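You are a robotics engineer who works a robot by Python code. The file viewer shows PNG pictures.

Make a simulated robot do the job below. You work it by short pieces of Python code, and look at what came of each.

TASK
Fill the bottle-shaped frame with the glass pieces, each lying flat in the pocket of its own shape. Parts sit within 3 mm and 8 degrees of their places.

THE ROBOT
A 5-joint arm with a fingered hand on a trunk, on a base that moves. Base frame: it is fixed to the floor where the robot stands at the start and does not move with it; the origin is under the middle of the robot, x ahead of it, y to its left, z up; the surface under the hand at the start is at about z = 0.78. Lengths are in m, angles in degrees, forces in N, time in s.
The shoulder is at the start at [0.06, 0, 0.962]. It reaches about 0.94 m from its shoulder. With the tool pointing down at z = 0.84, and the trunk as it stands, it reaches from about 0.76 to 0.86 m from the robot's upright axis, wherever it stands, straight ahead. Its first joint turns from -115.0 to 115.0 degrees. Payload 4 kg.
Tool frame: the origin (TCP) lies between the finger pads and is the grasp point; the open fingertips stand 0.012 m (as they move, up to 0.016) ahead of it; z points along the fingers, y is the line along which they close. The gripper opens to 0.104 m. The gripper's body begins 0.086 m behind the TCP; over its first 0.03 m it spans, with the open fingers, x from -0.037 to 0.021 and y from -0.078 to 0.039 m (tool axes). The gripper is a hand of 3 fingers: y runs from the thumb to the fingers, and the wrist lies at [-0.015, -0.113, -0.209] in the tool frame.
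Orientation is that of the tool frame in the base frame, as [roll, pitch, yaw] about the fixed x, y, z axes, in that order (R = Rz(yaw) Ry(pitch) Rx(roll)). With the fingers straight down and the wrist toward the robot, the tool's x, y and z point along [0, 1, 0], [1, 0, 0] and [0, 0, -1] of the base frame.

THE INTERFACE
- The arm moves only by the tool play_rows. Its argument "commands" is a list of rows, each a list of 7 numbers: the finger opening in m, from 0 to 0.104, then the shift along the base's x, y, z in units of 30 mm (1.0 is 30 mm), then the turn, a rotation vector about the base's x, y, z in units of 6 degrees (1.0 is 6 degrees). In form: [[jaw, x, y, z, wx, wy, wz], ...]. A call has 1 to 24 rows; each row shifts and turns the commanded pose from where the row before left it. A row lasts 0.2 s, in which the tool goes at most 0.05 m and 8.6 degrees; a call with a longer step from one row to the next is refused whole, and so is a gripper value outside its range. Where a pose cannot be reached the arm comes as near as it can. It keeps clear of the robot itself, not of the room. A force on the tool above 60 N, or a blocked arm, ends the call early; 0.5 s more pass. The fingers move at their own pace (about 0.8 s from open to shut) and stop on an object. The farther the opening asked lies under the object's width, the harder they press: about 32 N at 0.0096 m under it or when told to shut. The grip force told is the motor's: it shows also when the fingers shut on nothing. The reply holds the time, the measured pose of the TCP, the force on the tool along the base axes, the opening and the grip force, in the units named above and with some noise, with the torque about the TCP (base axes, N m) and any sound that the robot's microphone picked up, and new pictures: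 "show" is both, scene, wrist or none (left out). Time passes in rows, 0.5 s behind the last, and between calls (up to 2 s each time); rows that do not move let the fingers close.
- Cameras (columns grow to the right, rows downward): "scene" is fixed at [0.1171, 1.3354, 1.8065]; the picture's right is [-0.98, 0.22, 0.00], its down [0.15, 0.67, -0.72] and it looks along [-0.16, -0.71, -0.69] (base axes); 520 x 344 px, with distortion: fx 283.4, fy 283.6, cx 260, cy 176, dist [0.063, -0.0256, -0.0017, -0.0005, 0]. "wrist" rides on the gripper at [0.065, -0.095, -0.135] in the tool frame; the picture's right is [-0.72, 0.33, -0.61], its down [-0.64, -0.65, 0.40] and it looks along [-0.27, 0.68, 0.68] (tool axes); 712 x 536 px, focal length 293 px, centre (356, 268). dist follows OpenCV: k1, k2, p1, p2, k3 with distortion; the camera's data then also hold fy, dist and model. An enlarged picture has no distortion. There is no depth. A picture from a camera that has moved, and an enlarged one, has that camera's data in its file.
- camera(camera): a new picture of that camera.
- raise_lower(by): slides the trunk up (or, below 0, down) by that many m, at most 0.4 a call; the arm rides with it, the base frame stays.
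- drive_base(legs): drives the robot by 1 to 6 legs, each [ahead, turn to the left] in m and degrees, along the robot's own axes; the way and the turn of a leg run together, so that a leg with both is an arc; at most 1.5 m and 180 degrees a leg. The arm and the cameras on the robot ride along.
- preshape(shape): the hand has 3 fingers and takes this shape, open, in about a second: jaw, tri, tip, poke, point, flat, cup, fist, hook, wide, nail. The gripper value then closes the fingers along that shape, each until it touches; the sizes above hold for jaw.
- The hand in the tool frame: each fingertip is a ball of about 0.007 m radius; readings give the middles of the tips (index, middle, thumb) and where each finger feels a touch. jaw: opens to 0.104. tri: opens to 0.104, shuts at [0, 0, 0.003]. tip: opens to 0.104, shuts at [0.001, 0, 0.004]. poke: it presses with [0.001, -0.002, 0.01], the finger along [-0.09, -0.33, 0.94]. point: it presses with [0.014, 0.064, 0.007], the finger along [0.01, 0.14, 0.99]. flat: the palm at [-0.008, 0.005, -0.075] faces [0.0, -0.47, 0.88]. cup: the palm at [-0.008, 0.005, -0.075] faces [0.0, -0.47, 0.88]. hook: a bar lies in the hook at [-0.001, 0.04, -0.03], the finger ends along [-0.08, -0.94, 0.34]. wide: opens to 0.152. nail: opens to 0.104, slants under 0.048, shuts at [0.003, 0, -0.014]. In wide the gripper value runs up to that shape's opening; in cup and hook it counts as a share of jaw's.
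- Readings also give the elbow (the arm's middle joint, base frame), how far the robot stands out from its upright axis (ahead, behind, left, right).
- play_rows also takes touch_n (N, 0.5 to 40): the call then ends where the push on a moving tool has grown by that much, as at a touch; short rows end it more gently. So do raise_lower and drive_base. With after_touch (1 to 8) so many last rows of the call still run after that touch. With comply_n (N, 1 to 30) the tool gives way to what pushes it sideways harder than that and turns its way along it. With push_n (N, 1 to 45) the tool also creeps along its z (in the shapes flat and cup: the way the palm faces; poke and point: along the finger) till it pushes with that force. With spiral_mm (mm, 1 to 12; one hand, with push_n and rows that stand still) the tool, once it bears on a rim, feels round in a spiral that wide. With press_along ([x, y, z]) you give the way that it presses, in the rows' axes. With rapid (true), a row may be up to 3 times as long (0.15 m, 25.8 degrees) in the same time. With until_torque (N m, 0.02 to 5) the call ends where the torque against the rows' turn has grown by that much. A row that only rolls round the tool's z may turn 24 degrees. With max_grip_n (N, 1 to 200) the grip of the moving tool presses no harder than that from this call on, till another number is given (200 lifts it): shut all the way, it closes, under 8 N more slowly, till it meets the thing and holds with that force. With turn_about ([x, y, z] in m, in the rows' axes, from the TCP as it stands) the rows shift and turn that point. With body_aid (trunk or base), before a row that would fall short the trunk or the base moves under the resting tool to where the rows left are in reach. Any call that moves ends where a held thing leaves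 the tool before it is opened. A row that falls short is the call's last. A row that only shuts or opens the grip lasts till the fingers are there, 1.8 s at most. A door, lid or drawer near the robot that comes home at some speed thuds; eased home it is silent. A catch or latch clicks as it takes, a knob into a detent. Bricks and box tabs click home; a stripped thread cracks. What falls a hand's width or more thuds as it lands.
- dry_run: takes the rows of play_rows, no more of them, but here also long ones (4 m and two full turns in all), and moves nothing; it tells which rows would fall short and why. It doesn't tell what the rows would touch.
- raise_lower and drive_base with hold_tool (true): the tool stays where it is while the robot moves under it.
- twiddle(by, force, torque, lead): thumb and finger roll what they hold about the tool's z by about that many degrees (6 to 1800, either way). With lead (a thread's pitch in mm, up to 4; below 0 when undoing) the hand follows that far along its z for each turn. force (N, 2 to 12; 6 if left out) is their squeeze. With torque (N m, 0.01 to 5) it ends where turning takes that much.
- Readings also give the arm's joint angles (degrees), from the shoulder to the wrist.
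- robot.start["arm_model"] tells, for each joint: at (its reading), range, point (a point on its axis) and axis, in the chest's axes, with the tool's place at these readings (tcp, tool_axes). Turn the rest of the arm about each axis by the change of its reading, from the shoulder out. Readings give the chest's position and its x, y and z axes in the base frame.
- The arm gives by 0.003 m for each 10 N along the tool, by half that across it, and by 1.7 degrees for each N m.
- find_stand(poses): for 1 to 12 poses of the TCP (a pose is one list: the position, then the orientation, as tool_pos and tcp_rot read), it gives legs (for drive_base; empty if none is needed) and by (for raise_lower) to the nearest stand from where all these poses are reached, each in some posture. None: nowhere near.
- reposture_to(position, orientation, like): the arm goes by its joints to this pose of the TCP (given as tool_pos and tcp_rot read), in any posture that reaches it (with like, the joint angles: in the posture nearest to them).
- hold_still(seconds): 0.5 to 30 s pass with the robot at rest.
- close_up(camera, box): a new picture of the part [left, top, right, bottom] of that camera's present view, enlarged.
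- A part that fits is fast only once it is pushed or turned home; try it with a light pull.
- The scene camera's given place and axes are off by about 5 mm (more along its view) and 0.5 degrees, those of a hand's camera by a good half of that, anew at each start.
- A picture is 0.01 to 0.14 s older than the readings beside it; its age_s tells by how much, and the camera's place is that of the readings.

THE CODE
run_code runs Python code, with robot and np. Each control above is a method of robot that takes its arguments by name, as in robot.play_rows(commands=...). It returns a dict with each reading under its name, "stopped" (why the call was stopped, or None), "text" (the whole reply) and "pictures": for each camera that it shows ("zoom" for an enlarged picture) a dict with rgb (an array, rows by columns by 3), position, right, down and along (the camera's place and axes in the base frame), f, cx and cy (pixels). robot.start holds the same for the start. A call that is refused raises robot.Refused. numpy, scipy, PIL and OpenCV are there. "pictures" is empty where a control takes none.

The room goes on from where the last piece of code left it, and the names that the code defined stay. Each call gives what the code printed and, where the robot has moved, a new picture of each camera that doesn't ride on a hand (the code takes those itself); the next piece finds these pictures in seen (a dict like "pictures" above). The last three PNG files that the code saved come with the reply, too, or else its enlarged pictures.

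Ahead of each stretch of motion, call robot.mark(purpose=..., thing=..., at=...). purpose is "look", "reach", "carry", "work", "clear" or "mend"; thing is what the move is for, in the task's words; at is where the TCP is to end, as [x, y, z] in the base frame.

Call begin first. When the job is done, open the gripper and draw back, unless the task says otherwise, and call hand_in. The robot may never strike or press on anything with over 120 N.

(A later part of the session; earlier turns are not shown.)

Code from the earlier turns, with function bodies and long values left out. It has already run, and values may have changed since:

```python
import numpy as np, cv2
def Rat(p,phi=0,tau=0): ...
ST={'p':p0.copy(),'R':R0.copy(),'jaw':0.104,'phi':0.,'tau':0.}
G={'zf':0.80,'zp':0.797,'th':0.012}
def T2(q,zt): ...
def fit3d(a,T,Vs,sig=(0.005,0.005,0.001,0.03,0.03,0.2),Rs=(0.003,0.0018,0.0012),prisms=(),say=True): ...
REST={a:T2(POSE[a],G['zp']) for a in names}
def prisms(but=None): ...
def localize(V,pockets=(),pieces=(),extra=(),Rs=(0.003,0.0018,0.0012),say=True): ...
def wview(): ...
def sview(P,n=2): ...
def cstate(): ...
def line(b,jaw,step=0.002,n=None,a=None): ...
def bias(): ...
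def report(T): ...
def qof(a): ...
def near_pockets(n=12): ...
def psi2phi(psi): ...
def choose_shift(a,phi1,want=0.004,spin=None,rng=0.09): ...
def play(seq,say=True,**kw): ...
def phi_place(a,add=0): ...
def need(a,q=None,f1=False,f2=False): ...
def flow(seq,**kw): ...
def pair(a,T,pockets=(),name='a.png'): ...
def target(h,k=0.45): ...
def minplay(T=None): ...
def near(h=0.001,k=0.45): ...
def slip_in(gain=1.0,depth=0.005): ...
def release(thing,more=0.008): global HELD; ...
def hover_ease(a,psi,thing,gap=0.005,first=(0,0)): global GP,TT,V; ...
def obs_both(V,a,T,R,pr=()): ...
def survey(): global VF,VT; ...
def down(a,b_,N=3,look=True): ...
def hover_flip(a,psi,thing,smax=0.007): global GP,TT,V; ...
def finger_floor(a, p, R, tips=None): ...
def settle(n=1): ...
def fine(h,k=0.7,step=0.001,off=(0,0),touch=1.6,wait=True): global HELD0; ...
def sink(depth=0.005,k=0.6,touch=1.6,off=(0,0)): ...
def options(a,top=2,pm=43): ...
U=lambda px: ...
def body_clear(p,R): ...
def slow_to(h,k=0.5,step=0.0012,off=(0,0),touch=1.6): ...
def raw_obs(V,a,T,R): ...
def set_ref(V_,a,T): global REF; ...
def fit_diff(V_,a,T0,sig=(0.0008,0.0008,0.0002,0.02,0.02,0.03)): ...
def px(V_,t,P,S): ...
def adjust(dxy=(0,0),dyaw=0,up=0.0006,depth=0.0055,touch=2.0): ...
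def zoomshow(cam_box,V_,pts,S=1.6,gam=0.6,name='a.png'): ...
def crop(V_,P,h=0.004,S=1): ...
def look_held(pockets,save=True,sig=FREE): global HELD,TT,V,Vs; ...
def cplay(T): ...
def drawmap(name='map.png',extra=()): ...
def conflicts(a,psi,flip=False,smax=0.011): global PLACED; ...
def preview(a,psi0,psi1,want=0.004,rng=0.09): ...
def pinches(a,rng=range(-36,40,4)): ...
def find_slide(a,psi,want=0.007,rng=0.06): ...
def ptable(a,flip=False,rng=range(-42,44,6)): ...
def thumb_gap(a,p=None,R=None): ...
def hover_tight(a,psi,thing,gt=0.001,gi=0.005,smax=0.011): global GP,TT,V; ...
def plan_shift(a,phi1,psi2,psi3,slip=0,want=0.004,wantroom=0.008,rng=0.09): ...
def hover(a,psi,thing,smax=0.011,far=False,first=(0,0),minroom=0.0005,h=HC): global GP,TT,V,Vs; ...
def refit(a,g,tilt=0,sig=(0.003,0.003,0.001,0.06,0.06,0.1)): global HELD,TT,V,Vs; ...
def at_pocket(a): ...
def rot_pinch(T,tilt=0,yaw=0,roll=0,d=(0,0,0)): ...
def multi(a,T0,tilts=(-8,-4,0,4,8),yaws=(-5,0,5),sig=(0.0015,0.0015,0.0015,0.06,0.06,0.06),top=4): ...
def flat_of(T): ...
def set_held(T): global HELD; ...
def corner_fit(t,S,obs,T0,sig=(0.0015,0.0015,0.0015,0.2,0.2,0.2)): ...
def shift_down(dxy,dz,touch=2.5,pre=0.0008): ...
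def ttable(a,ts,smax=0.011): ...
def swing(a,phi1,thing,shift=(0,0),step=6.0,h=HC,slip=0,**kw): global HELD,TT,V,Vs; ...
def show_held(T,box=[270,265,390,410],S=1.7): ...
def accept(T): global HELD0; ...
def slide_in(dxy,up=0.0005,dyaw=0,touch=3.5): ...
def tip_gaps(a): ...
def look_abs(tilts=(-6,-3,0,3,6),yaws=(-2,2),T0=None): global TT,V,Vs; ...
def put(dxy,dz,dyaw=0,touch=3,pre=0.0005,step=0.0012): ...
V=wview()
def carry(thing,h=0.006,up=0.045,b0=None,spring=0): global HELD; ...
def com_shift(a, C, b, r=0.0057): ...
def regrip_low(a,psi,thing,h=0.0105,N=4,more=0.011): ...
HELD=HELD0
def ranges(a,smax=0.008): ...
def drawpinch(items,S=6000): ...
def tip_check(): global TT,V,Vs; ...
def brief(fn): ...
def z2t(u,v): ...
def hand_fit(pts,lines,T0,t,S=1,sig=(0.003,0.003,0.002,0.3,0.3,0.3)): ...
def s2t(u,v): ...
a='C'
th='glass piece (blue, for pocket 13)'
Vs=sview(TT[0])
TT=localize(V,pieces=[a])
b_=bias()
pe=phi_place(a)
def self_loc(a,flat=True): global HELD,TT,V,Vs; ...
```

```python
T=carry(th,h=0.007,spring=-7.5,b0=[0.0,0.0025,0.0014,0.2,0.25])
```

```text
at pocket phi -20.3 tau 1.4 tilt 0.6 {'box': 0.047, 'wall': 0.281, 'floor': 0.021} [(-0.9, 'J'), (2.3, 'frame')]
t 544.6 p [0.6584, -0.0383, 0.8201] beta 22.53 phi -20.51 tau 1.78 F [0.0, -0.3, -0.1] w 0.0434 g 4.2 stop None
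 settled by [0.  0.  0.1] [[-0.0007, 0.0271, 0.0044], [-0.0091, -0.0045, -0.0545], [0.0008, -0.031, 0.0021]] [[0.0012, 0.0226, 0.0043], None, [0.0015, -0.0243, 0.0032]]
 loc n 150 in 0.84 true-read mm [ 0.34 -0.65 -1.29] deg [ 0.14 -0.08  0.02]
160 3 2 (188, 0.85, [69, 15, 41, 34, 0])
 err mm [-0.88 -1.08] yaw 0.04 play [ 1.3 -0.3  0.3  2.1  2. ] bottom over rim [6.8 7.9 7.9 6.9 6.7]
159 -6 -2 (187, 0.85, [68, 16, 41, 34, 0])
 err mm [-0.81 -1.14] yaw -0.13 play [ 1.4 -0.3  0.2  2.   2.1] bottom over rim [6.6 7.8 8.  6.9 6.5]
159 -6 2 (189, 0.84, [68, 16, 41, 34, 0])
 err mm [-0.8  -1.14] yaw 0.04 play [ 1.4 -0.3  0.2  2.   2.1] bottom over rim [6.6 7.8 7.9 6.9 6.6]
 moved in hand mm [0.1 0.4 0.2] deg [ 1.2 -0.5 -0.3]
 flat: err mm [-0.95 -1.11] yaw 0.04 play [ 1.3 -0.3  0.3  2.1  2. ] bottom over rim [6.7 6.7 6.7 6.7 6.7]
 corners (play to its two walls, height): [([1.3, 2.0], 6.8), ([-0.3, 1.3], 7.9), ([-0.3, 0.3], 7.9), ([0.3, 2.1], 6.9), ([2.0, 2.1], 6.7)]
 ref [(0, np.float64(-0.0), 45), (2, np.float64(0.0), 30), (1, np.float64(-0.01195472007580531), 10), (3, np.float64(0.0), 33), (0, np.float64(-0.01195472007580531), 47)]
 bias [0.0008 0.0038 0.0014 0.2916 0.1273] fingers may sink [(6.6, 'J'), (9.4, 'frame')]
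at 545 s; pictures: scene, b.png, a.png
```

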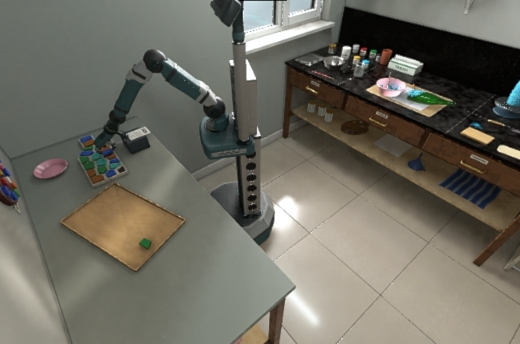

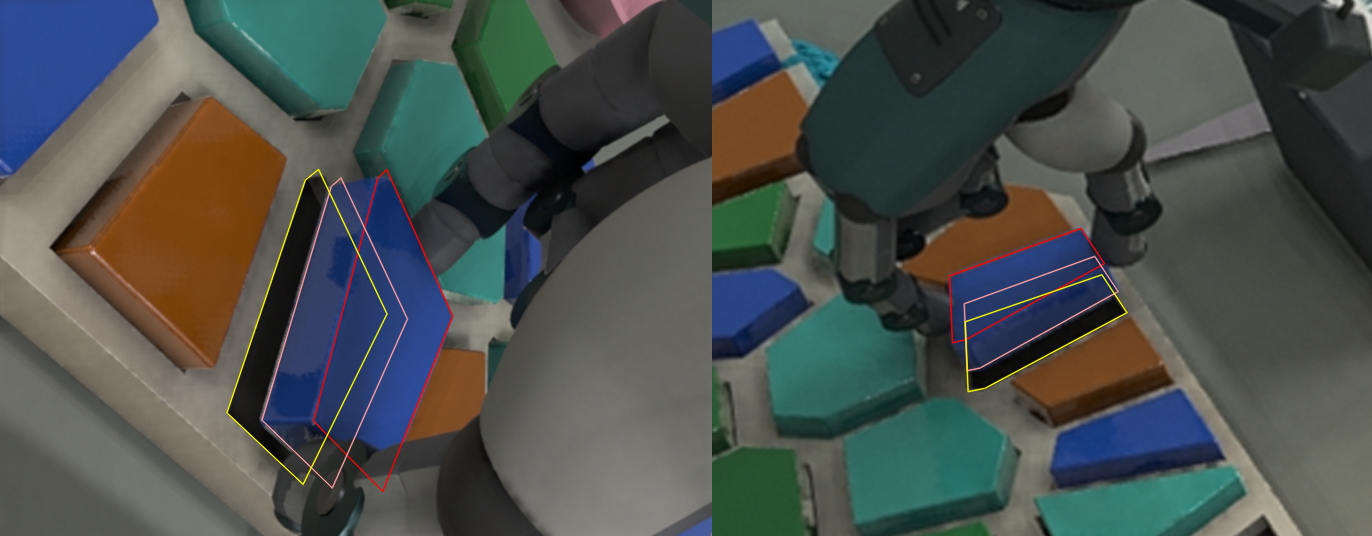

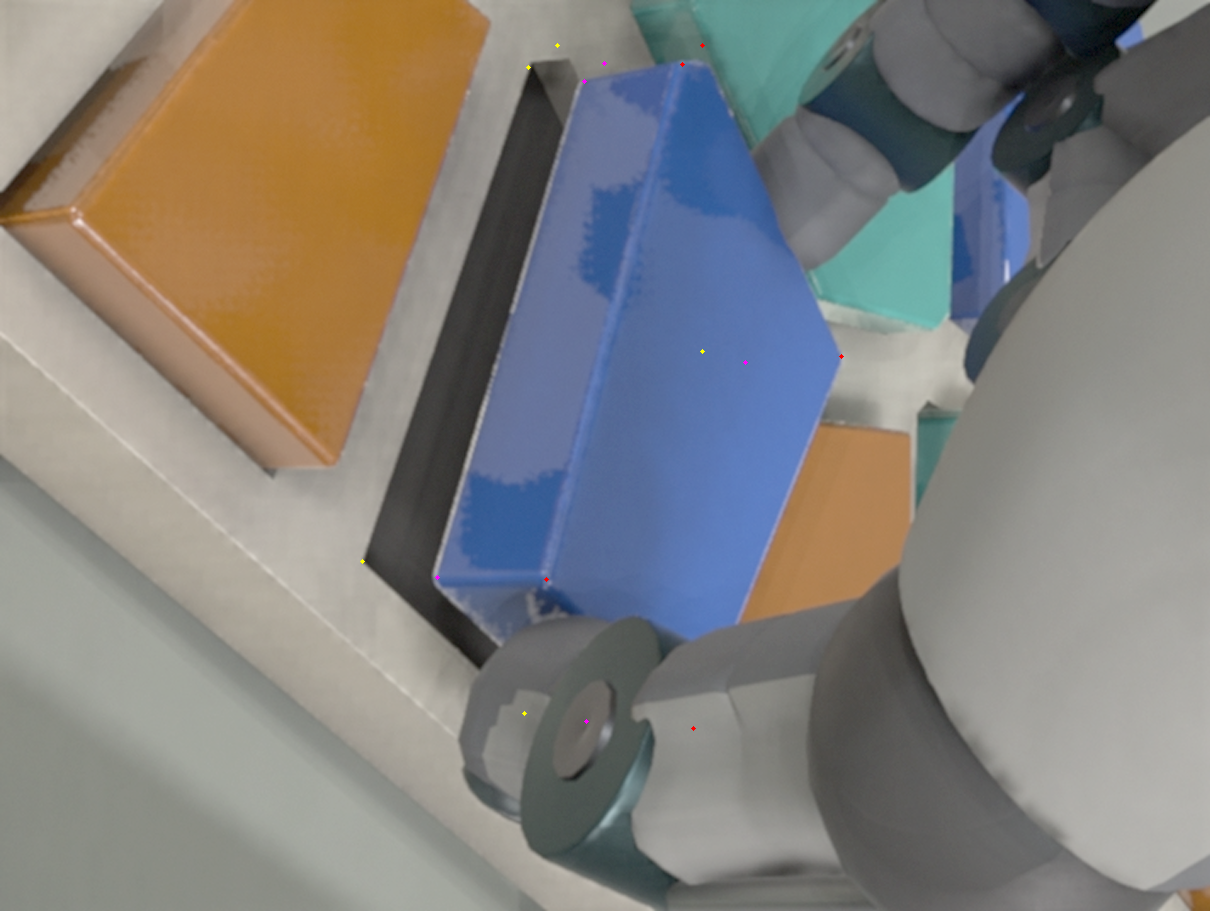

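```python
T=put(np.array([0.0007,0.0009]),0.0055,0,touch=2.5)
```

```text
t 547.0 p [0.6579, -0.0361, 0.8146] beta 22.61 phi -20.41 tau 1.59 F [-0.1, -0.3, -0.3] w 0.0434 g 3.4 stop None
[[0.0015, 0.0223, 0.0045], None, [0.0011, -0.0258, 0.0023]]
 settled by [-0.3 -0.2 -0.3] [[-0.0007, 0.0271, 0.0044], [-0.0091, -0.0045, -0.0545], [0.0008, -0.031, 0.0021]] [[0.0007, 0.0218, 0.0039], None, [0.0012, -0.0245, 0.0028]]
 loc n 143 in 0.87 true-read mm [ 2.28 -1.02 -0.61] deg [ 0.07 -0.03  0.04]
 edges (no., z, n, mm since pick): [(0, np.float64(-0.0), 28, -0.04), (2, np.float64(0.0), 19, -0.09), (1, np.float64(-0.01195472007580531), 2, 0.1), (3, np.float64(0.0), 20, -0.01), (0, np.float64(-0.01195472007580531), 30, 0.02)] in 0.83
 since pick: mm [ 0.03 -0.01 -0.03] deg [ 0.1  0.3 -0.1]
 err mm [0.21 0.63] yaw 0.14 play [0.5 1.4 1.5 0.7 0.4] bottom over rim [1.7 2.8 2.6 1.6 1.6]
 flat: err mm [0.13 0.61] yaw 0.14 play [0.5 1.4 1.5 0.7 0.4] bottom over rim [1.6 1.6 1.6 1.6 1.6]
 corners (play to its two walls, height): [([0.4, 0.5], 1.7), ([0.7, 1.4], 2.8), ([1.4, 1.5], 2.6), ([0.7, 1.6], 1.6), ([0.4, 0.8], 1.6)]
 bias [0.0004 0.0031 0.0011 0.312  0.1388] fingers may sink [(0.6, 'J'), (4.2, 'frame')] [0.23, -0.1, -0.51]
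at 548 s; pictures: scene, a.png
```

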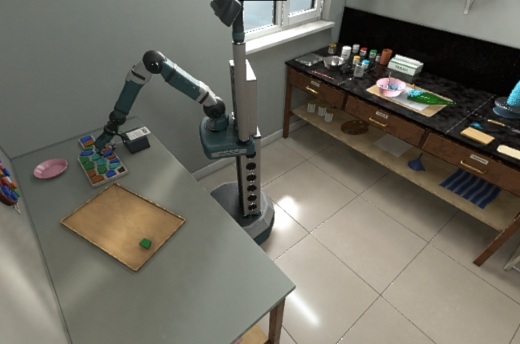

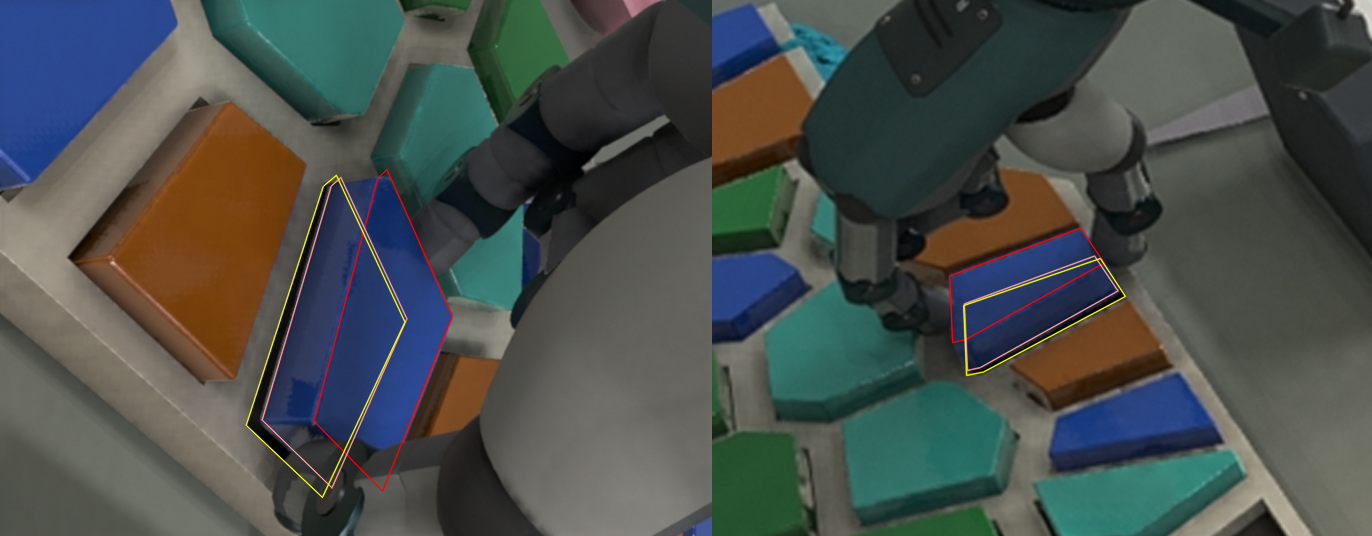

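```python
T=put(np.array([-0.0002,-0.0004]),0.0036,0,touch=2.5,step=0.001,pre=0.0002)
```

```text
t 549.6 p [0.6584, -0.0357, 0.8118] beta 22.70 phi -20.51 tau 1.59 F [-0.5, 0.1, 1.2] w 0.0435 g 3.9 stop stopped in row 7: the force on the tool changed by as much as was asked; the commanded pose now lies on the row's line, as far along as the tool got
   aim now [ 0.6591 -0.0365  0.8121]
[[0.0023, 0.0243, 0.0068], None, [0.0009, -0.025, 0.003]]
 settled by [0. 0. 0.] [[-0.0007, 0.0271, 0.0044], [-0.0091, -0.0045, -0.0545], [0.0008, -0.031, 0.0021]] [[0.002, 0.0235, 0.0056], None, [0.0018, -0.0252, 0.0028]]
 loc n 122 in 0.88 true-read mm [ 1.14 -1.15 -0.27] deg [ 0.22  0.03 -0.12]
 edges (no., z, n, mm since pick): [(0, np.float64(-0.0), 24, -0.11), (2, np.float64(0.0), 19, 0.03), (1, np.float64(-0.01195472007580531), 1, 0.38), (3, np.float64(0.0), 20, -0.1)] in 0.88
 since pick: mm [-0.13 -0.17  0.07] deg [0.  0.2 0.1]
 err mm [-0.19  0.86] yaw -0.04 play [0.2 1.1 1.9 1.1 0.1] bottom over rim [-0.5  0.6  0.4 -0.5 -0.6]
 flat: err mm [-0.26  0.85] yaw -0.04 play [0.1 1.1 1.9 1.1 0.1] bottom over rim [-0.6 -0.6 -0.6 -0.6 -0.6]
 corners (play to its two walls, height): [([0.1, 0.2], -0.5), ([0.2, 1.1], 0.6), ([1.1, 1.9], 0.4), ([1.1, 1.9], -0.5), ([0.1, 1.1], -0.6)]
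 bias [-0.0005  0.0004  0.0006  0.223   0.1485] fingers may sink [(-1.4, 'J'), (2.0, 'frame')] [0.25, -0.48, 0.95]
at 550 s; pictures: scene, a.png
```

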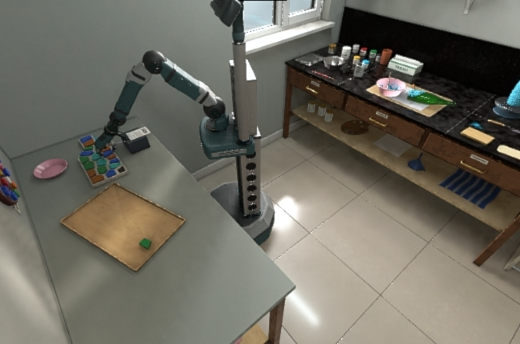

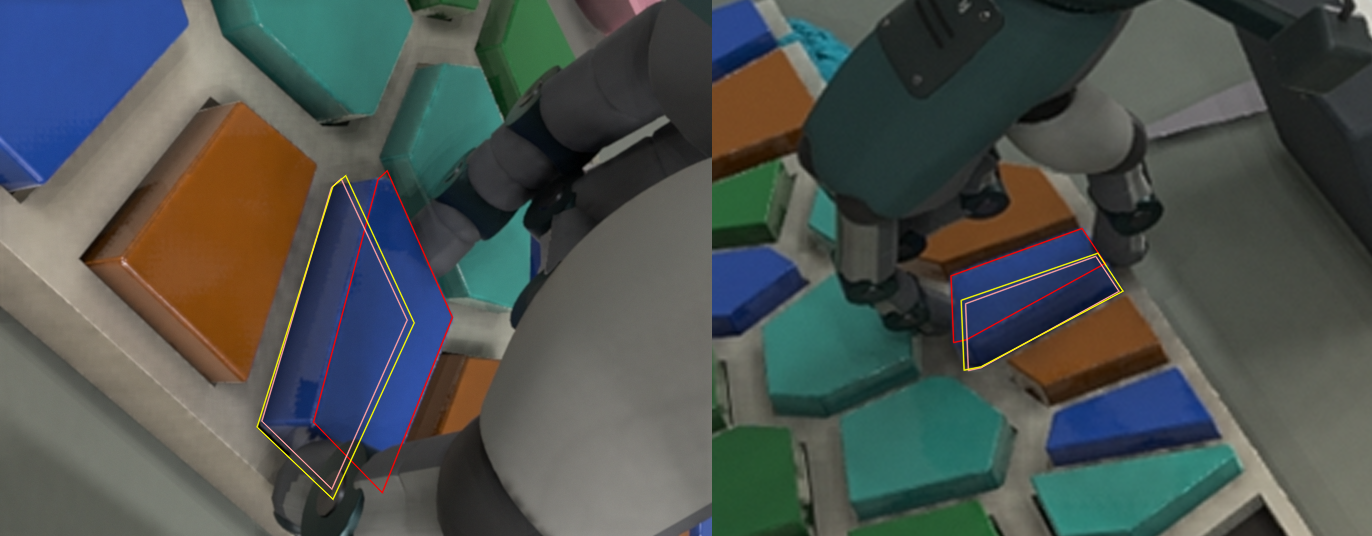

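```python
T=put(np.array([-0.0001,-0.0006]),0.0011,0,touch=3,step=0.0006,pre=0.0003)
```

```text
t 551.4 p [0.6588, -0.036, 0.8117] beta 22.70 phi -20.51 tau 1.59 F [-0.9, 1.5, 3.1] w 0.0427 g 4.2 stop None
[[0.003, 0.0259, 0.0081], None, [0.0007, -0.0256, 0.0032]]
 settled by [0.  0.1 0. ] [[-0.0007, 0.0271, 0.0044], [-0.0091, -0.0045, -0.0545], [-0.0004, -0.0307, 0.0027]] [[0.0029, 0.026, 0.0086], None, [-0.0002, -0.0247, 0.003]]
 loc n 119 in 0.90 true-read mm [ 1.02 -1.19 -0.17] deg [ 0.19 -0.05 -0.11]
 edges (no., z, n, mm since pick): [(0, np.float64(-0.0), 26, -0.21), (2, np.float64(0.0), 19, 0.31), (1, np.float64(-0.01195472007580531), 2, 0.6), (3, np.float64(0.0), 20, -0.43)] in 0.85
 since pick: mm [-0.19 -0.04  0.03] deg [ 1.  -0.7 -0.5]
 err mm [0.12 0.43] yaw 0.14 play [0.7 1.2 1.3 0.9 0.6] bottom over rim [-1.2  1.   1.2 -0.5 -1.3]
 flat: err mm [0.   0.33] yaw 0.14 play [0.7 1.1 1.3 0.9 0.6] bottom over rim [-1.3 -1.3 -1.3 -1.3 -1.3]
 corners (play to its two walls, height): [([0.6, 0.7], -1.2), ([0.8, 1.2], 1.0), ([1.2, 1.3], 1.2), ([0.9, 1.4], -0.5), ([0.6, 1.0], -1.3)]
 bias [-0.0009 -0.     -0.0005  0.2265  0.2066] fingers may sink [(-1.5, 'J'), (1.8, 'frame')] [-0.91, 0.88, 3.41]
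at 552 s; pictures: scene, a.png
```

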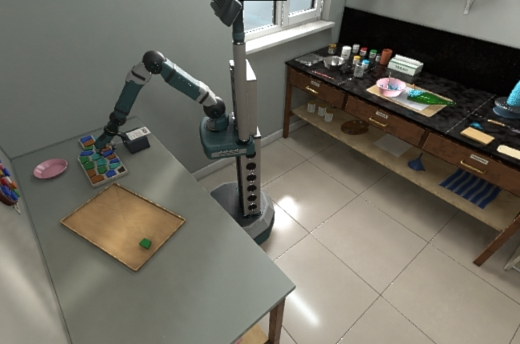

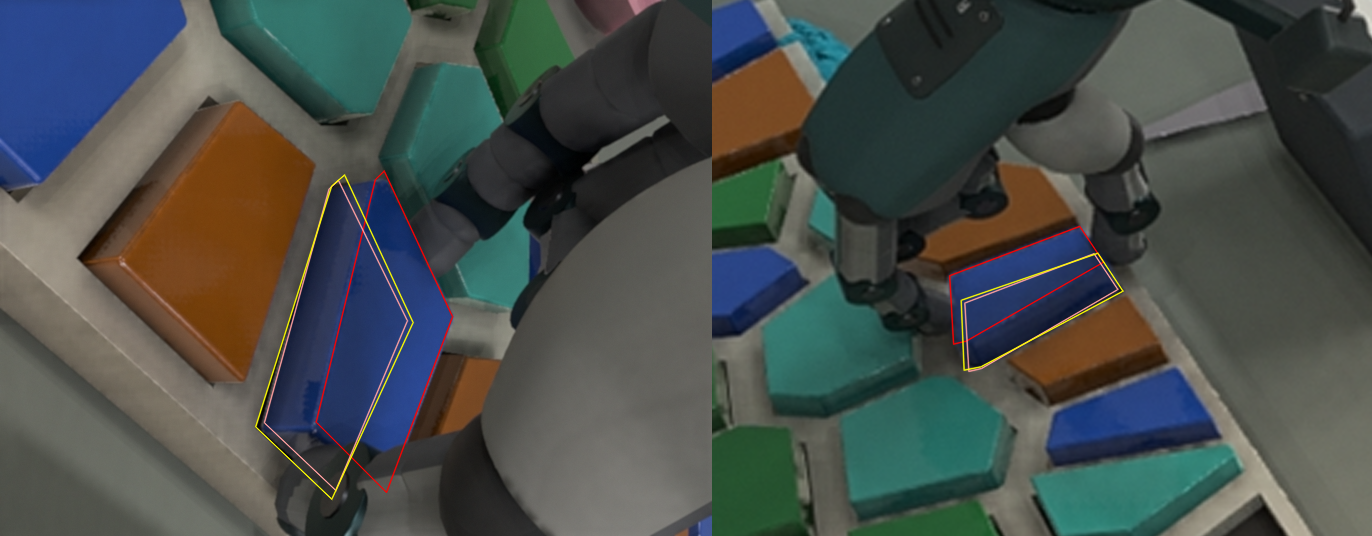

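```python
c0=cstate(); R0=Rat(c0[:3],c0[3],c0[4]); ti,tt=[np.array(t) for t in ST['r']['fingertips'][::2]]
best=None
for dt in (-2.0,2.0):
    c=c0.copy(); c[4]+=dt
    for _ in range(3):
        R1=Rat(c[:3],c[3],c[4]); c[:3]=c0[:3]+R0@ti-R1@ti
    dth=c[:3]+R1@tt-(c0[:3]+R0@tt)
    dR=R1@R0.T; Tn=(TT[0]+(c[:3]-c0[:3])+dR@(T[0]-TT[0]),dR@T[1])
    print(dt,(dth*1000).round(2),((c-c0)[:3]*1000).round(2)); report(Tn)
    if dth[2]<0: best=c,Tn
c,Tn=best
cb=Tn[0]+Tn[1]@[0,0,-G['th']*0.75]; cb0=T[0]+T[1]@[0,0,-G['th']*0.75]
c[:2]+=cb0[:2]-cb[:2]; c[2]+=0.0002; print(((c-c0)*[1000,1000,1000,1,1]).round(2))
```

```text
-2.0 [-0.44  0.93 -2.02] [-0.28  0.41 -0.94]
 err mm [0.16 0.97] yaw -0.89 play [-0.   1.3  1.5  0.3  0.3] bottom over rim [-1.4 -0.9 -0.6 -0.9 -1.4]
2.0 [ 0.56 -0.99  2.01] [ 0.33 -0.43  0.94]
 err mm [ 0.15 -0.15] yaw 1.28 play [0.6 0.7 0.2 0.9 0.9] bottom over rim [-0.9  2.8  3.  -0.2 -1.2]
[-0.32 -0.14 -0.74  0.   -2.  ]
at 552 s; pictures: none, as the robot has not moved
```

```python
c=c0.copy(); c[4]-=2.0; c[3]-=0.9
for _ in range(4):
    R1=Rat(c[:3],c[3],c[4]); dR=R1@R0.T; Tn=(TT[0]+(c[:3]-c0[:3])+dR@(T[0]-TT[0]),dR@T[1])
    cb=Tn[0]+Tn[1]@[0,0,-G['th']*0.75]
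    c[:2]+=cb0[:2]+np.array([0,-0.0002])-cb[:2]; c[2]=c0[2]+(R0@ti-R1@ti)[2]+0.0002
report(Tn); print(((c-c0)*[1000,1000,1000,1,1]).round(2))
r=play(line(c,0,n=3),touch_n=3); print(r.get('touch')); settle()
T=look_held(near_pockets()); cplay(T); print(ST['r'].get('mean force'))
```

```text
err mm [0.12 0.23] yaw 0.03 play [1.  1.2 1.1 0.8 0.9] bottom over rim [-1.6 -0.9 -0.2 -0.5 -1.6]
[-0.35 -0.19 -0.78 -0.9  -2.  ]
t 553.0 p [0.6581, -0.0359, 0.8109] beta 22.52 phi -21.40 tau -0.56 F [-0.5, 1.0, 1.6] w 0.0435 g 4.0 stop None
[[0.0021, 0.0259, 0.0084], None, [0.0007, -0.0257, 0.0035]]
 settled by [0. 0. 0.] [[-0.0007, 0.0271, 0.0044], [-0.0091, -0.0045, -0.0545], [-0.0004, -0.0307, 0.0027]] [[0.0019, 0.0262, 0.0086], None, [0.001, -0.0245, 0.0031]]
 loc n 114 in 0.89 true-read mm [ 0.83 -1.83 -0.37] deg [-0.08 -0.04 -0.03]
 edges (no., z, n, mm since pick): [(0, np.float64(-0.0), 28, 0.16), (2, np.float64(0.0), 19, 0.16), (3, np.float64(0.0), 20, -0.04)] in 0.75
 since pick: mm [-0.04  0.04 -0.05] deg [ 0.1 -0.4 -0.6]
 err mm [-0.28  0.06] yaw 0.44 play [0.7 0.7 0.9 1.1 0.8] bottom over rim [-1.4 -1.5 -0.9 -0.5 -1.3]
 corners (play to its two walls, height): [([0.7, 0.9], -1.4), ([0.7, 1.0], -1.5), ([0.9, 0.9], -0.9), ([1.1, 1.2], -0.5), ([0.8, 1.4], -1.3)]
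[0.25, 0.53, 2.15]
at 553 s; pictures: scene, a.png
```

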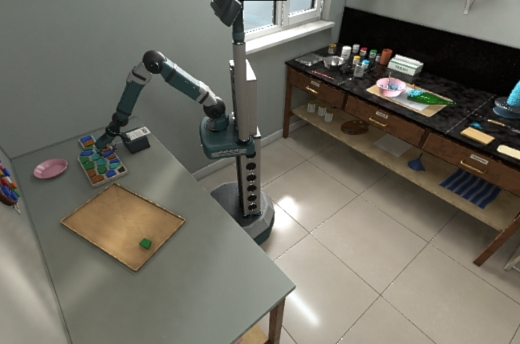

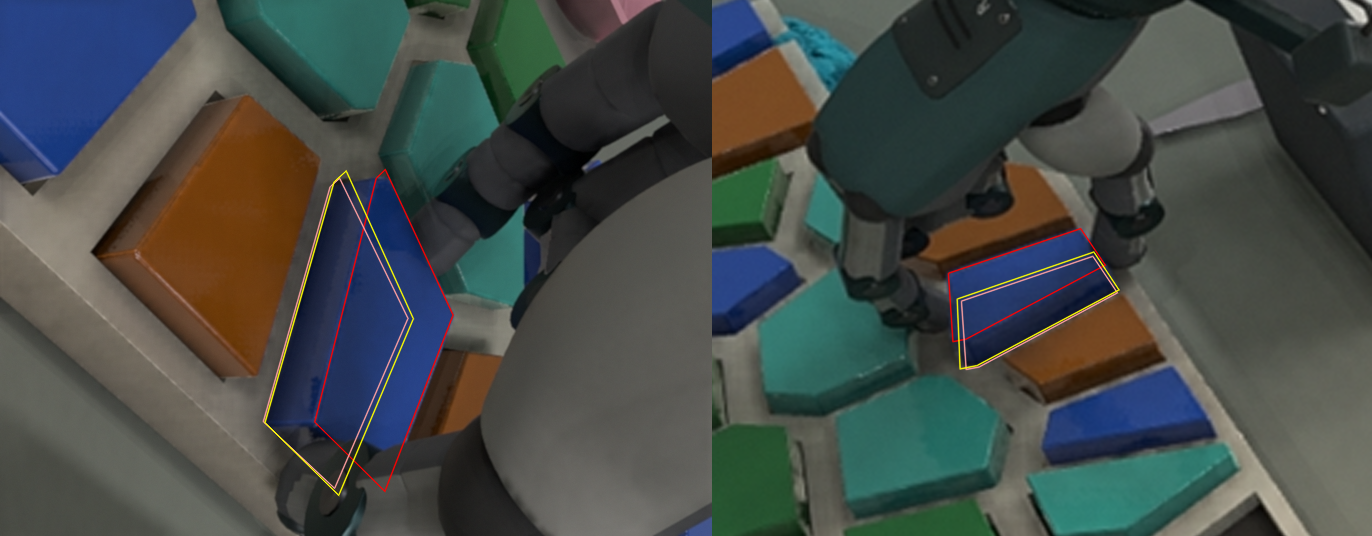

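```python
release(th,more=0.0055)
```

```text
t 554.6 p [0.6572, -0.038, 0.8107] beta 22.58 phi -21.30 tau -0.47 F [-2.6, -0.8, 2.9] w 0.0464 g 0.0 stop None
[[0.0034, 0.029, 0.0112], None, None]
 loc n 142 in 0.87 true-read mm [ 1.35 -0.11 -0.43] deg [-0.03 -0.05 -0.11]
 seat C None d mm [-1.   0.5] yaw 0.2 top over rim [7.3 7.  7.7 8.2 7.4] (154, 0.9, [52, 9, 41, 37, 0])
 seat C 135 d mm [-0.8 -0.1] yaw 0.6 top over rim [8.9 8.5 7.6 7.5 8.8] (89, 1.0, [0, 13, 43, 33, 0])
at 555 s; pictures: scene, a.png
```

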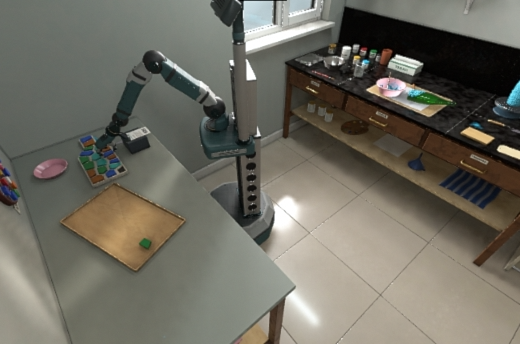

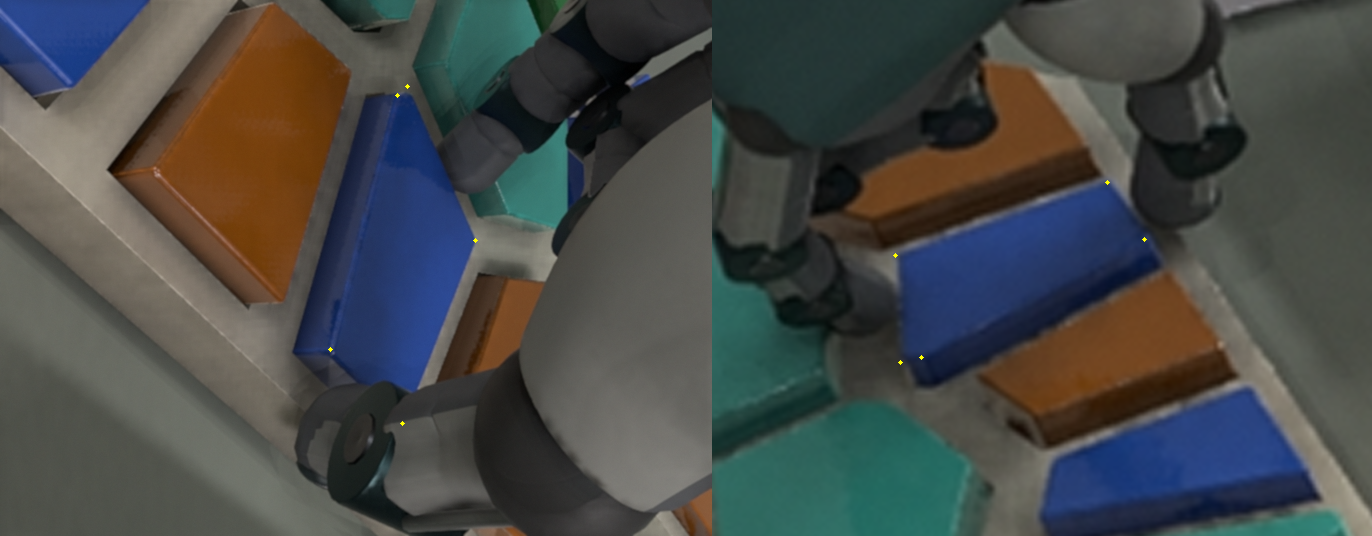

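```python
brief(hover)
ttable('N',range(-20,200,5))
for ps in (-20,-10,0,10,20,30): print(ps,conflicts('N',ps))
```

```text
## hover 
 psi2phi psi call1 =>phi pinch_pose a, phi smax, h call4 unpack_sequence(6) =>p, b =>w, ang =>s, C pick_open a, p b, w call4 unpack_sequence(4) =>op =>sh =>slack =>rm p np r_ sh uvec b call1 * 0 build_tuple(2) binary_subscr + =>p 
 print a 'pinch phi %.1f w %.4f ang %.0f s %.3f open %.4f slack %.4f' phi, w ang, s op slack build_tuple(6) % rm call3 
 slack minroom compare_op(bool(>=)) pop_jump_if_true(to L1)  'no room' call0 raise_varargs(1) 
 robot mark|self 'reach' thing, p get_iter v swap(2) build_list(0) swap(2) get_iter for_iter(to L3) =>v float v call1 list_append(2) jump_backward(to L2) end_for swap(2) =>v ('purpose', 'thing', 'at') call3 
 cstate call0 =>c0 build_list(0) =>seq ST 'jaw' binary_subscr =>o0 p 2 binary_subscr 0.0165 + =>z 
 o0 0 compare_op(bool(==)) pop_jump_if_false(to L4) round ST 'r' binary_subscr 'width' binary_subscr 0.009 + 4 call2 =>o0 line c0 o0 1 ('n',) call3 =>seq 
 far to_bool pop_jump_if_false(to L5) c0 0 binary_subscr first 0 binary_subscr + c0 1 binary_subscr first 1 binary_subscr + c0 2 binary_subscr 0.045 + c0 3 binary_subscr c0 4 binary_subscr o0 build_tuple(6) build_list(0) p None 2 binary_slice list_extend(1) z 0.035 + list_append(1) phi list_append(1) 0 list_append(1) op list_append(1) call6 build_list(0) p None 2 binary_slice list_extend(1) z list_append(1) phi list_append(1) 0 list_append(1) op list_append(1) call6 build_list(3) =>wp 0.025 0.03 build_list(2) =>bl jump_forward(to L6) 
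 build_list(0) c0 None 2 binary_slice list_extend(1) max z 0.004 + c0 2 binary_subscr 0.001 + call2 list_append(1) c0 3 binary_subscr list_append(1) c0 4 binary_subscr list_append(1) o0 list_append(1) call6 build_list(0) p None 2 binary_slice list_extend(1) z 0.004 + list_append(1) phi list_append(1) 0 list_append(1) op list_append(1) call6 build_list(0) p None 2 binary_slice list_extend(1) z list_append(1) phi list_append(1) 0 list_append(1) op list_append(1) call6 build_list(3) =>wp 0.007 0.004 build_list(2) =>bl 
 flow seq path wp bl 1.0 0.07 0.15 ('blend', 'vmax', 'end_v', 'dec') call5 + call1 
 wview call0 =>V localize V near_pieces a call1 ('pieces',) call2 =>TT bias call0 =>b_ print ' bias' b_ round|self 4 call1 call2 sview TT 0 binary_subscr call1 =>Vs qof a call1 =>q0 
 fit3d a T2 q0 G 'zp' binary_subscr call2 V Vs build_list(2) FLAT (0.003, 0.002, 0.0012) prisms a call1 ('sig', 'Rs', 'prisms') call6 unpack_sequence(2) =>T =>info pair a T call2 
 info pop_jump_if_none(to L7) info 0 binary_subscr info 1 binary_subscr * 25 compare_op(bool(>)) pop_jump_if_false(to L7) np linalg norm|self T 0 binary_subscr REST a binary_subscr 0 binary_subscr - call1 0.004 compare_op(bool(<)) pop_jump_if_true(to L8)  'piece not where expected' call0 raise_varargs(1) 
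 T REST a => pinch_pose a, phi smax, h call4 unpack_sequence(6) =>p, b =>w, ang =>s, C p np r_ sh uvec b call1 * 0 build_tuple(2) binary_subscr + =>p, p phi, op b sh build_tuple(5) =>GP print ' now ang %.0f s %.3f w %.4f need %.1f' ang, s w need a call1 build_tuple(4) % 'moved' qof a call1 q0 - build_list(0) (1000.0, 1000.0, 1) list_extend(1) * round|self 1 call1 call3 
 b_ return_value swap(2) 
 swap(2) =>v reraise(0)
t -20 angles -28 25 corner 16 10 s 0 w 36
t -15 angles -23 20 corner 18 12 s 0 w 34
t -10 angles -18 15 corner 21 14 s 0 w 33
t -5 angles -13 10 corner 22 16 s 0 w 32
t 0 angles -8 5 corner 24 17 s 0 w 31
t 5 angles -3 0 corner 22 15 s 0 w 31
t 10 angles 2 -5 corner 21 13 s 0 w 31
t 15 angles 7 -10 corner 19 11 s 0 w 31
t 20 angles 12 -15 corner 17 9 s 0 w 32
t 25 angles 17 -20 corner 14 8 s -1 w 33
t 30 angles 22 -25 corner 10 8 s -3 w 34
t 35 angles 27 -30 corner 6 6 s -4 w 36
t 40 angles 32 35 corner 21 6 s 11 w 28
t 45 angles 37 30 corner 18 7 s 10 w 29
t 50 angles 42 25 corner 14 7 s 8 w 32
t 55 angles 9 -0 corner 0 0 s -3 w 47
t 60 angles 7 15 corner 0 2 s -1 w 46
t 65 angles -5 10 corner 0 6 s 0 w 45
t 70 angles 2 5 corner 0 11 s 3 w 45
t 75 angles -23 -0 corner 6 7 s -3 w 42
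t 80 angles -18 -5 corner 8 10 s -2 w 41
t 85 angles -13 -10 corner 8 15 s 0 w 42
t 90 angles -8 -15 corner 11 17 s 0 w 42
t 95 angles -3 -20 corner 13 15 s 0 w 42
t 100 angles 2 -25 corner 14 12 s 0 w 43
t 105 angles 7 -30 corner 12 9 s 0 w 45
t 110 angles 12 -35 corner 8 7 s -1 w 46
t 115 angles 17 -9 corner 12 0 s 5 w 51
t 120 angles 22 -22 corner 5 0 s 1 w 53
t 125 angles 19 -25 corner 0 0 s -2 w 56
t 130 angles -3 1 corner 0 0 s -2 w 57
t 135 angles -26 28 corner 0 0 s -2 w 55
t 140 angles 42 48 corner 6 21 s 11 w 33
t 145 angles -40 43 corner 4 5 s -2 w 45
t 150 angles -35 38 corner 7 9 s -2 w 41
t 155 angles -30 33 corner 7 14 s 0 w 38
t 160 angles -25 28 corner 10 16 s 0 w 36
t 165 angles -20 23 corner 12 18 s 0 w 34
t 170 angles -15 18 corner 14 21 s 0 w 33
t 175 angles -10 13 corner 16 22 s 0 w 32
t 180 angles -5 8 corner 17 24 s 0 w 31
t 185 angles -0 3 corner 15 22 s 0 w 31
t 190 angles 5 -2 corner 13 21 s 0 w 31
t 195 angles 10 -7 corner 11 19 s 0 w 31
-20 ('psi -20 ang 38 s -10 w 29', [], {'box': 0.087, 'wall': 0.371, 'floor': 0.027})
-10 ('psi -10 ang 29 s 4 w 36', [], {'box': 0.11, 'wall': 0.397, 'floor': 0.029})
0 ('psi 0 ang 18 s 0 w 33', [], {'box': 0.111, 'wall': 0.411, 'floor': 0.031})
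10 ('psi 10 ang 7 s 0 w 31', [], {'box': 0.11, 'wall': 0.422, 'floor': 0.029})
20 ('psi 20 ang 7 s 0 w 31', [], {'box': 0.109, 'wall': 0.431, 'floor': 0.027})
30 ('psi 30 ang 18 s 0 w 32', [], {'box': 0.108, 'wall': 0.442, 'floor': 0.023})
at 555 s; pictures: none, as the robot has not moved
```

```python
a='N'; th='glass piece (green, for pocket 3)'
b_=hover(a,9,th,far=True,first=(-0.002,-0.0005),h=0.0098)
TT=localize(V,pieces=[a],Rs=(0.005,0.004,0.003,0.0018,0.0012)); b_=bias(); print(b_.round(4)); pair(a,REST[a]); tip_gaps(a)
```

```text
N pinch phi -6.9 w 0.0324 ang 18 s 0.000 open 0.0464 slack 0.0415 [(48.5, 'rim'), (60.7, 'rim')]
t 559.0 p [0.4308, 0.592, 0.8155] beta 66.31 phi -6.80 tau -0.10 F [-0.3, 0.7, -0.2] w 0.047 g 0.1 stop None
 loc n 0 in nan true-read mm [-0.62  0.68 -0.33] deg [-0.1  -0.06 -0.07]
 bias [-0.0009 -0.0003  0.0013  0.0433  0.0309]
 fit N p [0.4299 0.5927 0.7984] yaw -158.01 tilt x 0.00 y -0.00 (132, 0.73, [31, 22, 23, 20])
 now ang 19 s 0.000 w 0.0327 need -155.5 moved [ 0.2  0.4 -1. ]
 loc n 77 in 0.99 true-read mm [-0.65  0.69 -0.55] deg [-0.1  -0.05 -0.09]
[-0.0009 -0.0004  0.0015  0.0343  0.0309]
['index: piece 14.9, rim 55.9', 'thumb: piece 12.8, rim 75.9']
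at 559 s; pictures: scene, a.png
```

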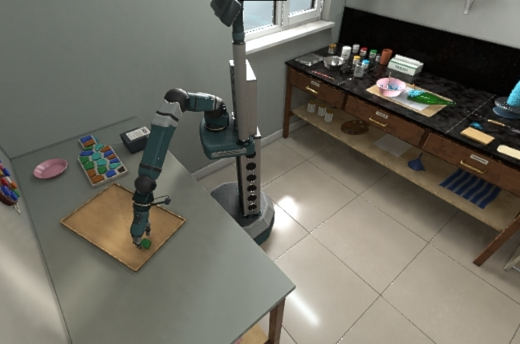

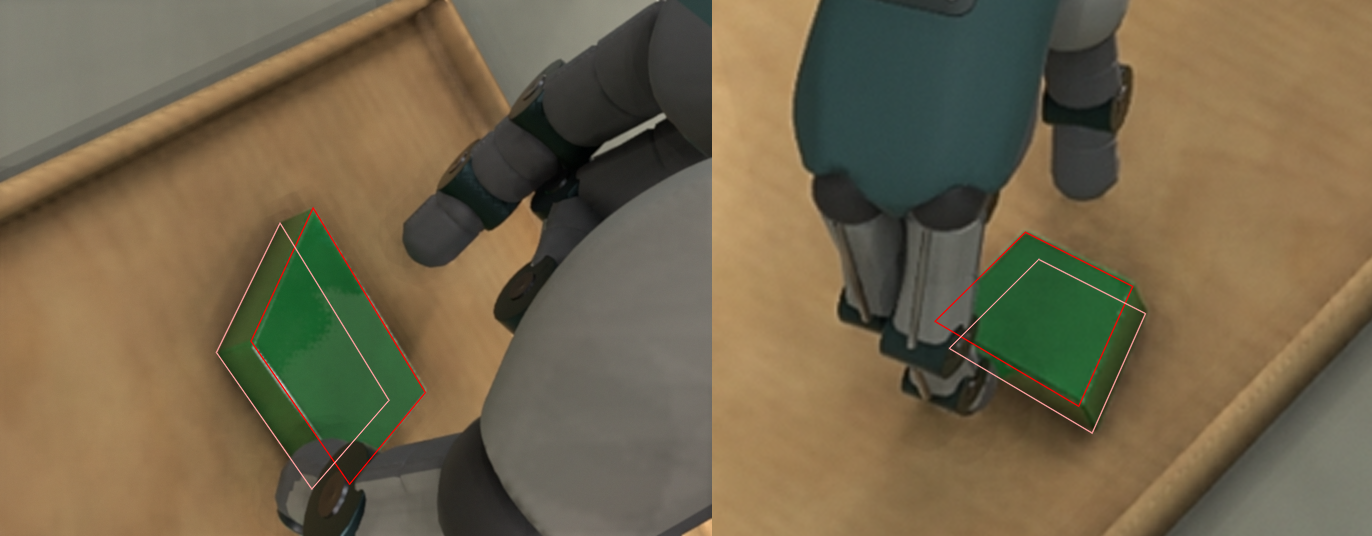

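```python
survey()
down(a,b_,N=4)
d=plan_shift(a,psi2phi(-44),40,-44,slip=6,want=0.012,wantroom=0.015)
```

```text
survey: doubtful [] frame edges 445 median off mm 0.20
t 560.3 p [0.4297, 0.5922, 0.7996] beta 66.31 phi -6.80 tau -0.10 F [0.0, -0.3, 0.3] w 0.047 g 0.0 stop None
t 562.0 p [0.4297, 0.5923, 0.7998] beta 66.32 phi -6.80 tau -0.20 F [-0.8, 0.2, 0.4] w 0.0307 g 4.2 stop None
[[-0.0003, 0.0199, 0.0039], [-0.0093, -0.0047, -0.0518], [-0.0006, -0.0242, 0.0028]] [[0.0018, 0.0153, 0.0036], None, [-0.0008, -0.0175, 0.0034]]
 loc n 0 in nan true-read mm [-2.17 -0.28  0.62] deg [-0.05 -0.03 -0.01]
 fit N p [0.433  0.587  0.7984] yaw -154.88 tilt x 0.00 y -0.00 (68, 0.82, [26, 14, 16, 0])
  score 0.38
 in hand mm [-6.7 -2.5  2.9] tips over floor [10.3, 11.3] need -159.1 bias [ 0.0014  0.0005  0.0004 -0.0063  0.1623]
 slide mm [0. 0.] (np.float64(0.0388), [(36.6, 'rim'), (78.2, 'rim')], np.float64(0.0405), 'next ang 15', 'need then -109')
at 562 s; pictures: scene, a.png
```

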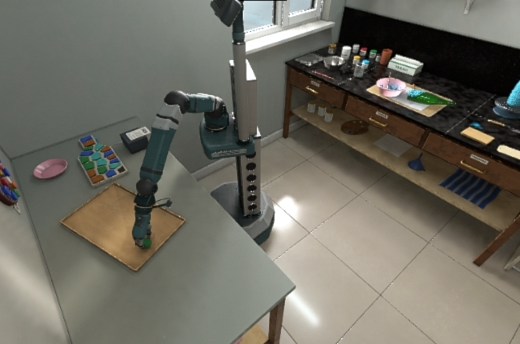

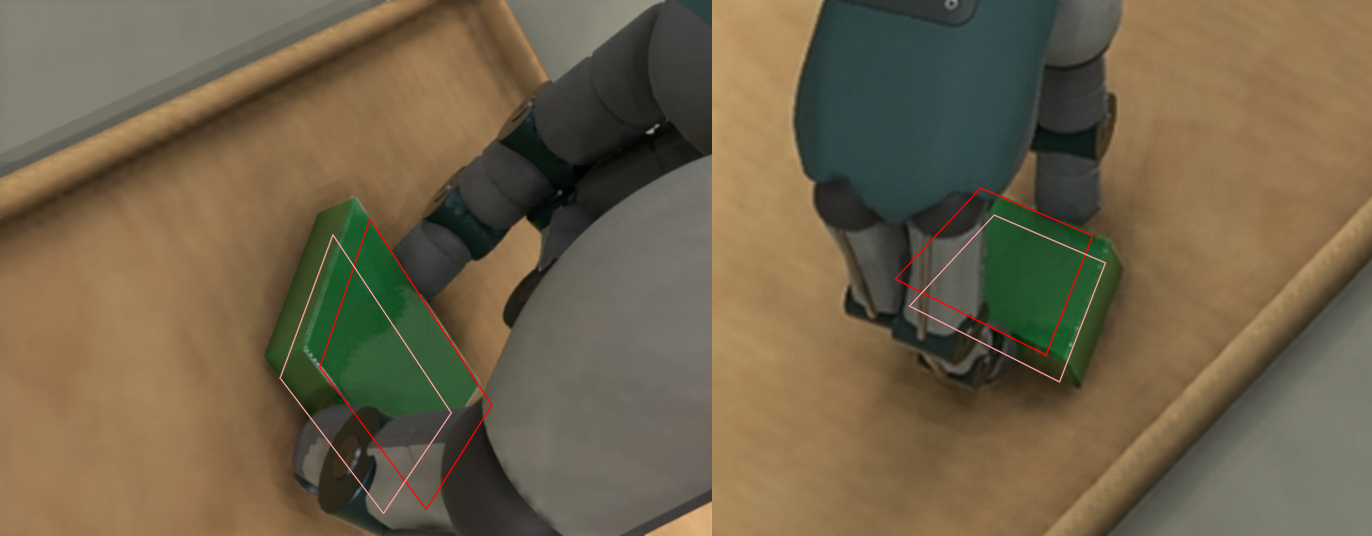

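```python
REST[a]=T2(np.array([0.4290,0.5905,-156.0]),G['zp'])
self_loc(a)
d=plan_shift(a,psi2phi(-44),40,-44,slip=6,want=0.012,wantroom=0.015)
```

```text
fit N p [0.4283 0.59   0.7983] yaw -154.07 tilt x 0.00 y 0.00 (45, 0.87, [1, 20, 16, 2])
 loc n 62 in 0.98 true-read mm [-2.15 -0.37  0.  ] deg [-0.07 -0.02 -0.  ]
in hand [-1.3 -1.5  1.7] tips [np.float64(9.7), np.float64(10.7)] need -159.5 [ 0.0014  0.0006  0.001  -0.0053  0.145 ]
 slide mm [0. 0.] (np.float64(0.0387), [(32.3, 'rim'), (74.1, 'rim')], np.float64(0.0361), 'next ang 16', 'need then -110')
at 562 s; pictures: a.png
```

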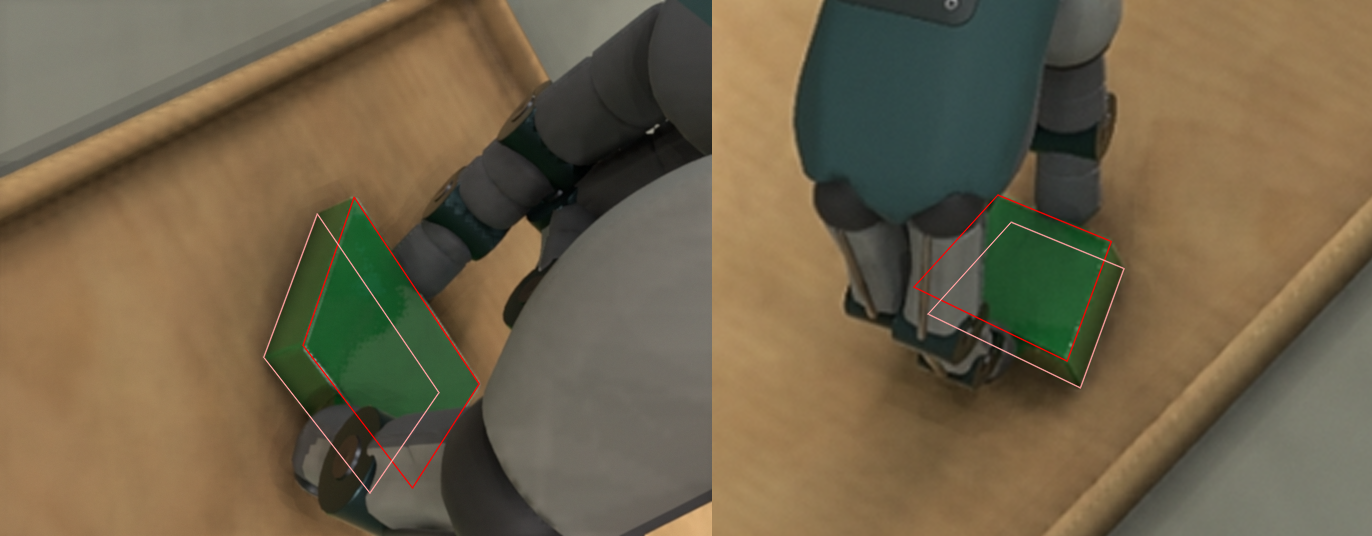

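```python
swing(a,psi2phi(-44),th,np.zeros(2),slip=8)
pinches(a,range(30,50,2))
```

```text
t 565.7 p [0.4313, 0.5888, 0.7998] beta 10.59 phi 46.60 tau 0.27 F [0.6, -0.5, -0.6] w 0.0301 g 4.1 stop None
[[-0.0003, 0.0199, 0.0039], [-0.0081, -0.0035, -0.0547], [-0.0003, -0.0231, 0.0033]] [[0.0007, 0.0142, 0.0038], None, [-0.0008, -0.0167, 0.002]]
 loc n 0 in nan true-read mm [-1.18 -1.04 -0.68] deg [-0.17 -0.02  0.  ]
 fit p [0.4289 0.5881 0.7987] yaw 157.04 tilt x 3.90 y 1.58 (113, 0.73, [26, 40, 0, 17]) [68, 82, 79, 82] turned -48.8 of -55.7
 in hand mm [ 0.  -1.1  0.7] tips over floor [9.8, 10.4] bottom [-1.4  1.9  1.7 -0.7] need -110.7
30 ang 27 s 0 corner 11 w 44 [(37.3, 'rim'), (73.0, 'rim')] 
32 ang 25 s 0 corner 12 w 43 [(36.8, 'rim'), (73.6, 'rim')] 
34 ang 23 s 0 corner 13 w 43 [(36.2, 'rim'), (74.3, 'rim')] 
36 ang 21 s 0 corner 13 w 42 [(35.7, 'rim'), (75.0, 'rim')] 
38 ang 19 s 0 corner 12 w 42 [(35.2, 'rim'), (75.7, 'rim')] 
40 ang 16 s 0 corner 11 w 42 [(34.8, 'rim'), (76.4, 'rim')] 
42 ang 14 s 0 corner 10 w 42 [(34.3, 'rim'), (77.2, 'rim')] 
44 ang 12 s 0 corner 9 w 42 [(33.9, 'rim'), (77.9, 'rim')] 
46 ang 13 s 0 corner 8 w 42 [(33.4, 'rim'), (78.7, 'rim')] 
48 ang 15 s 0 corner 7 w 42 [(33.0, 'rim'), (79.4, 'rim')]
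at 566 s; pictures: scene, a.png
```

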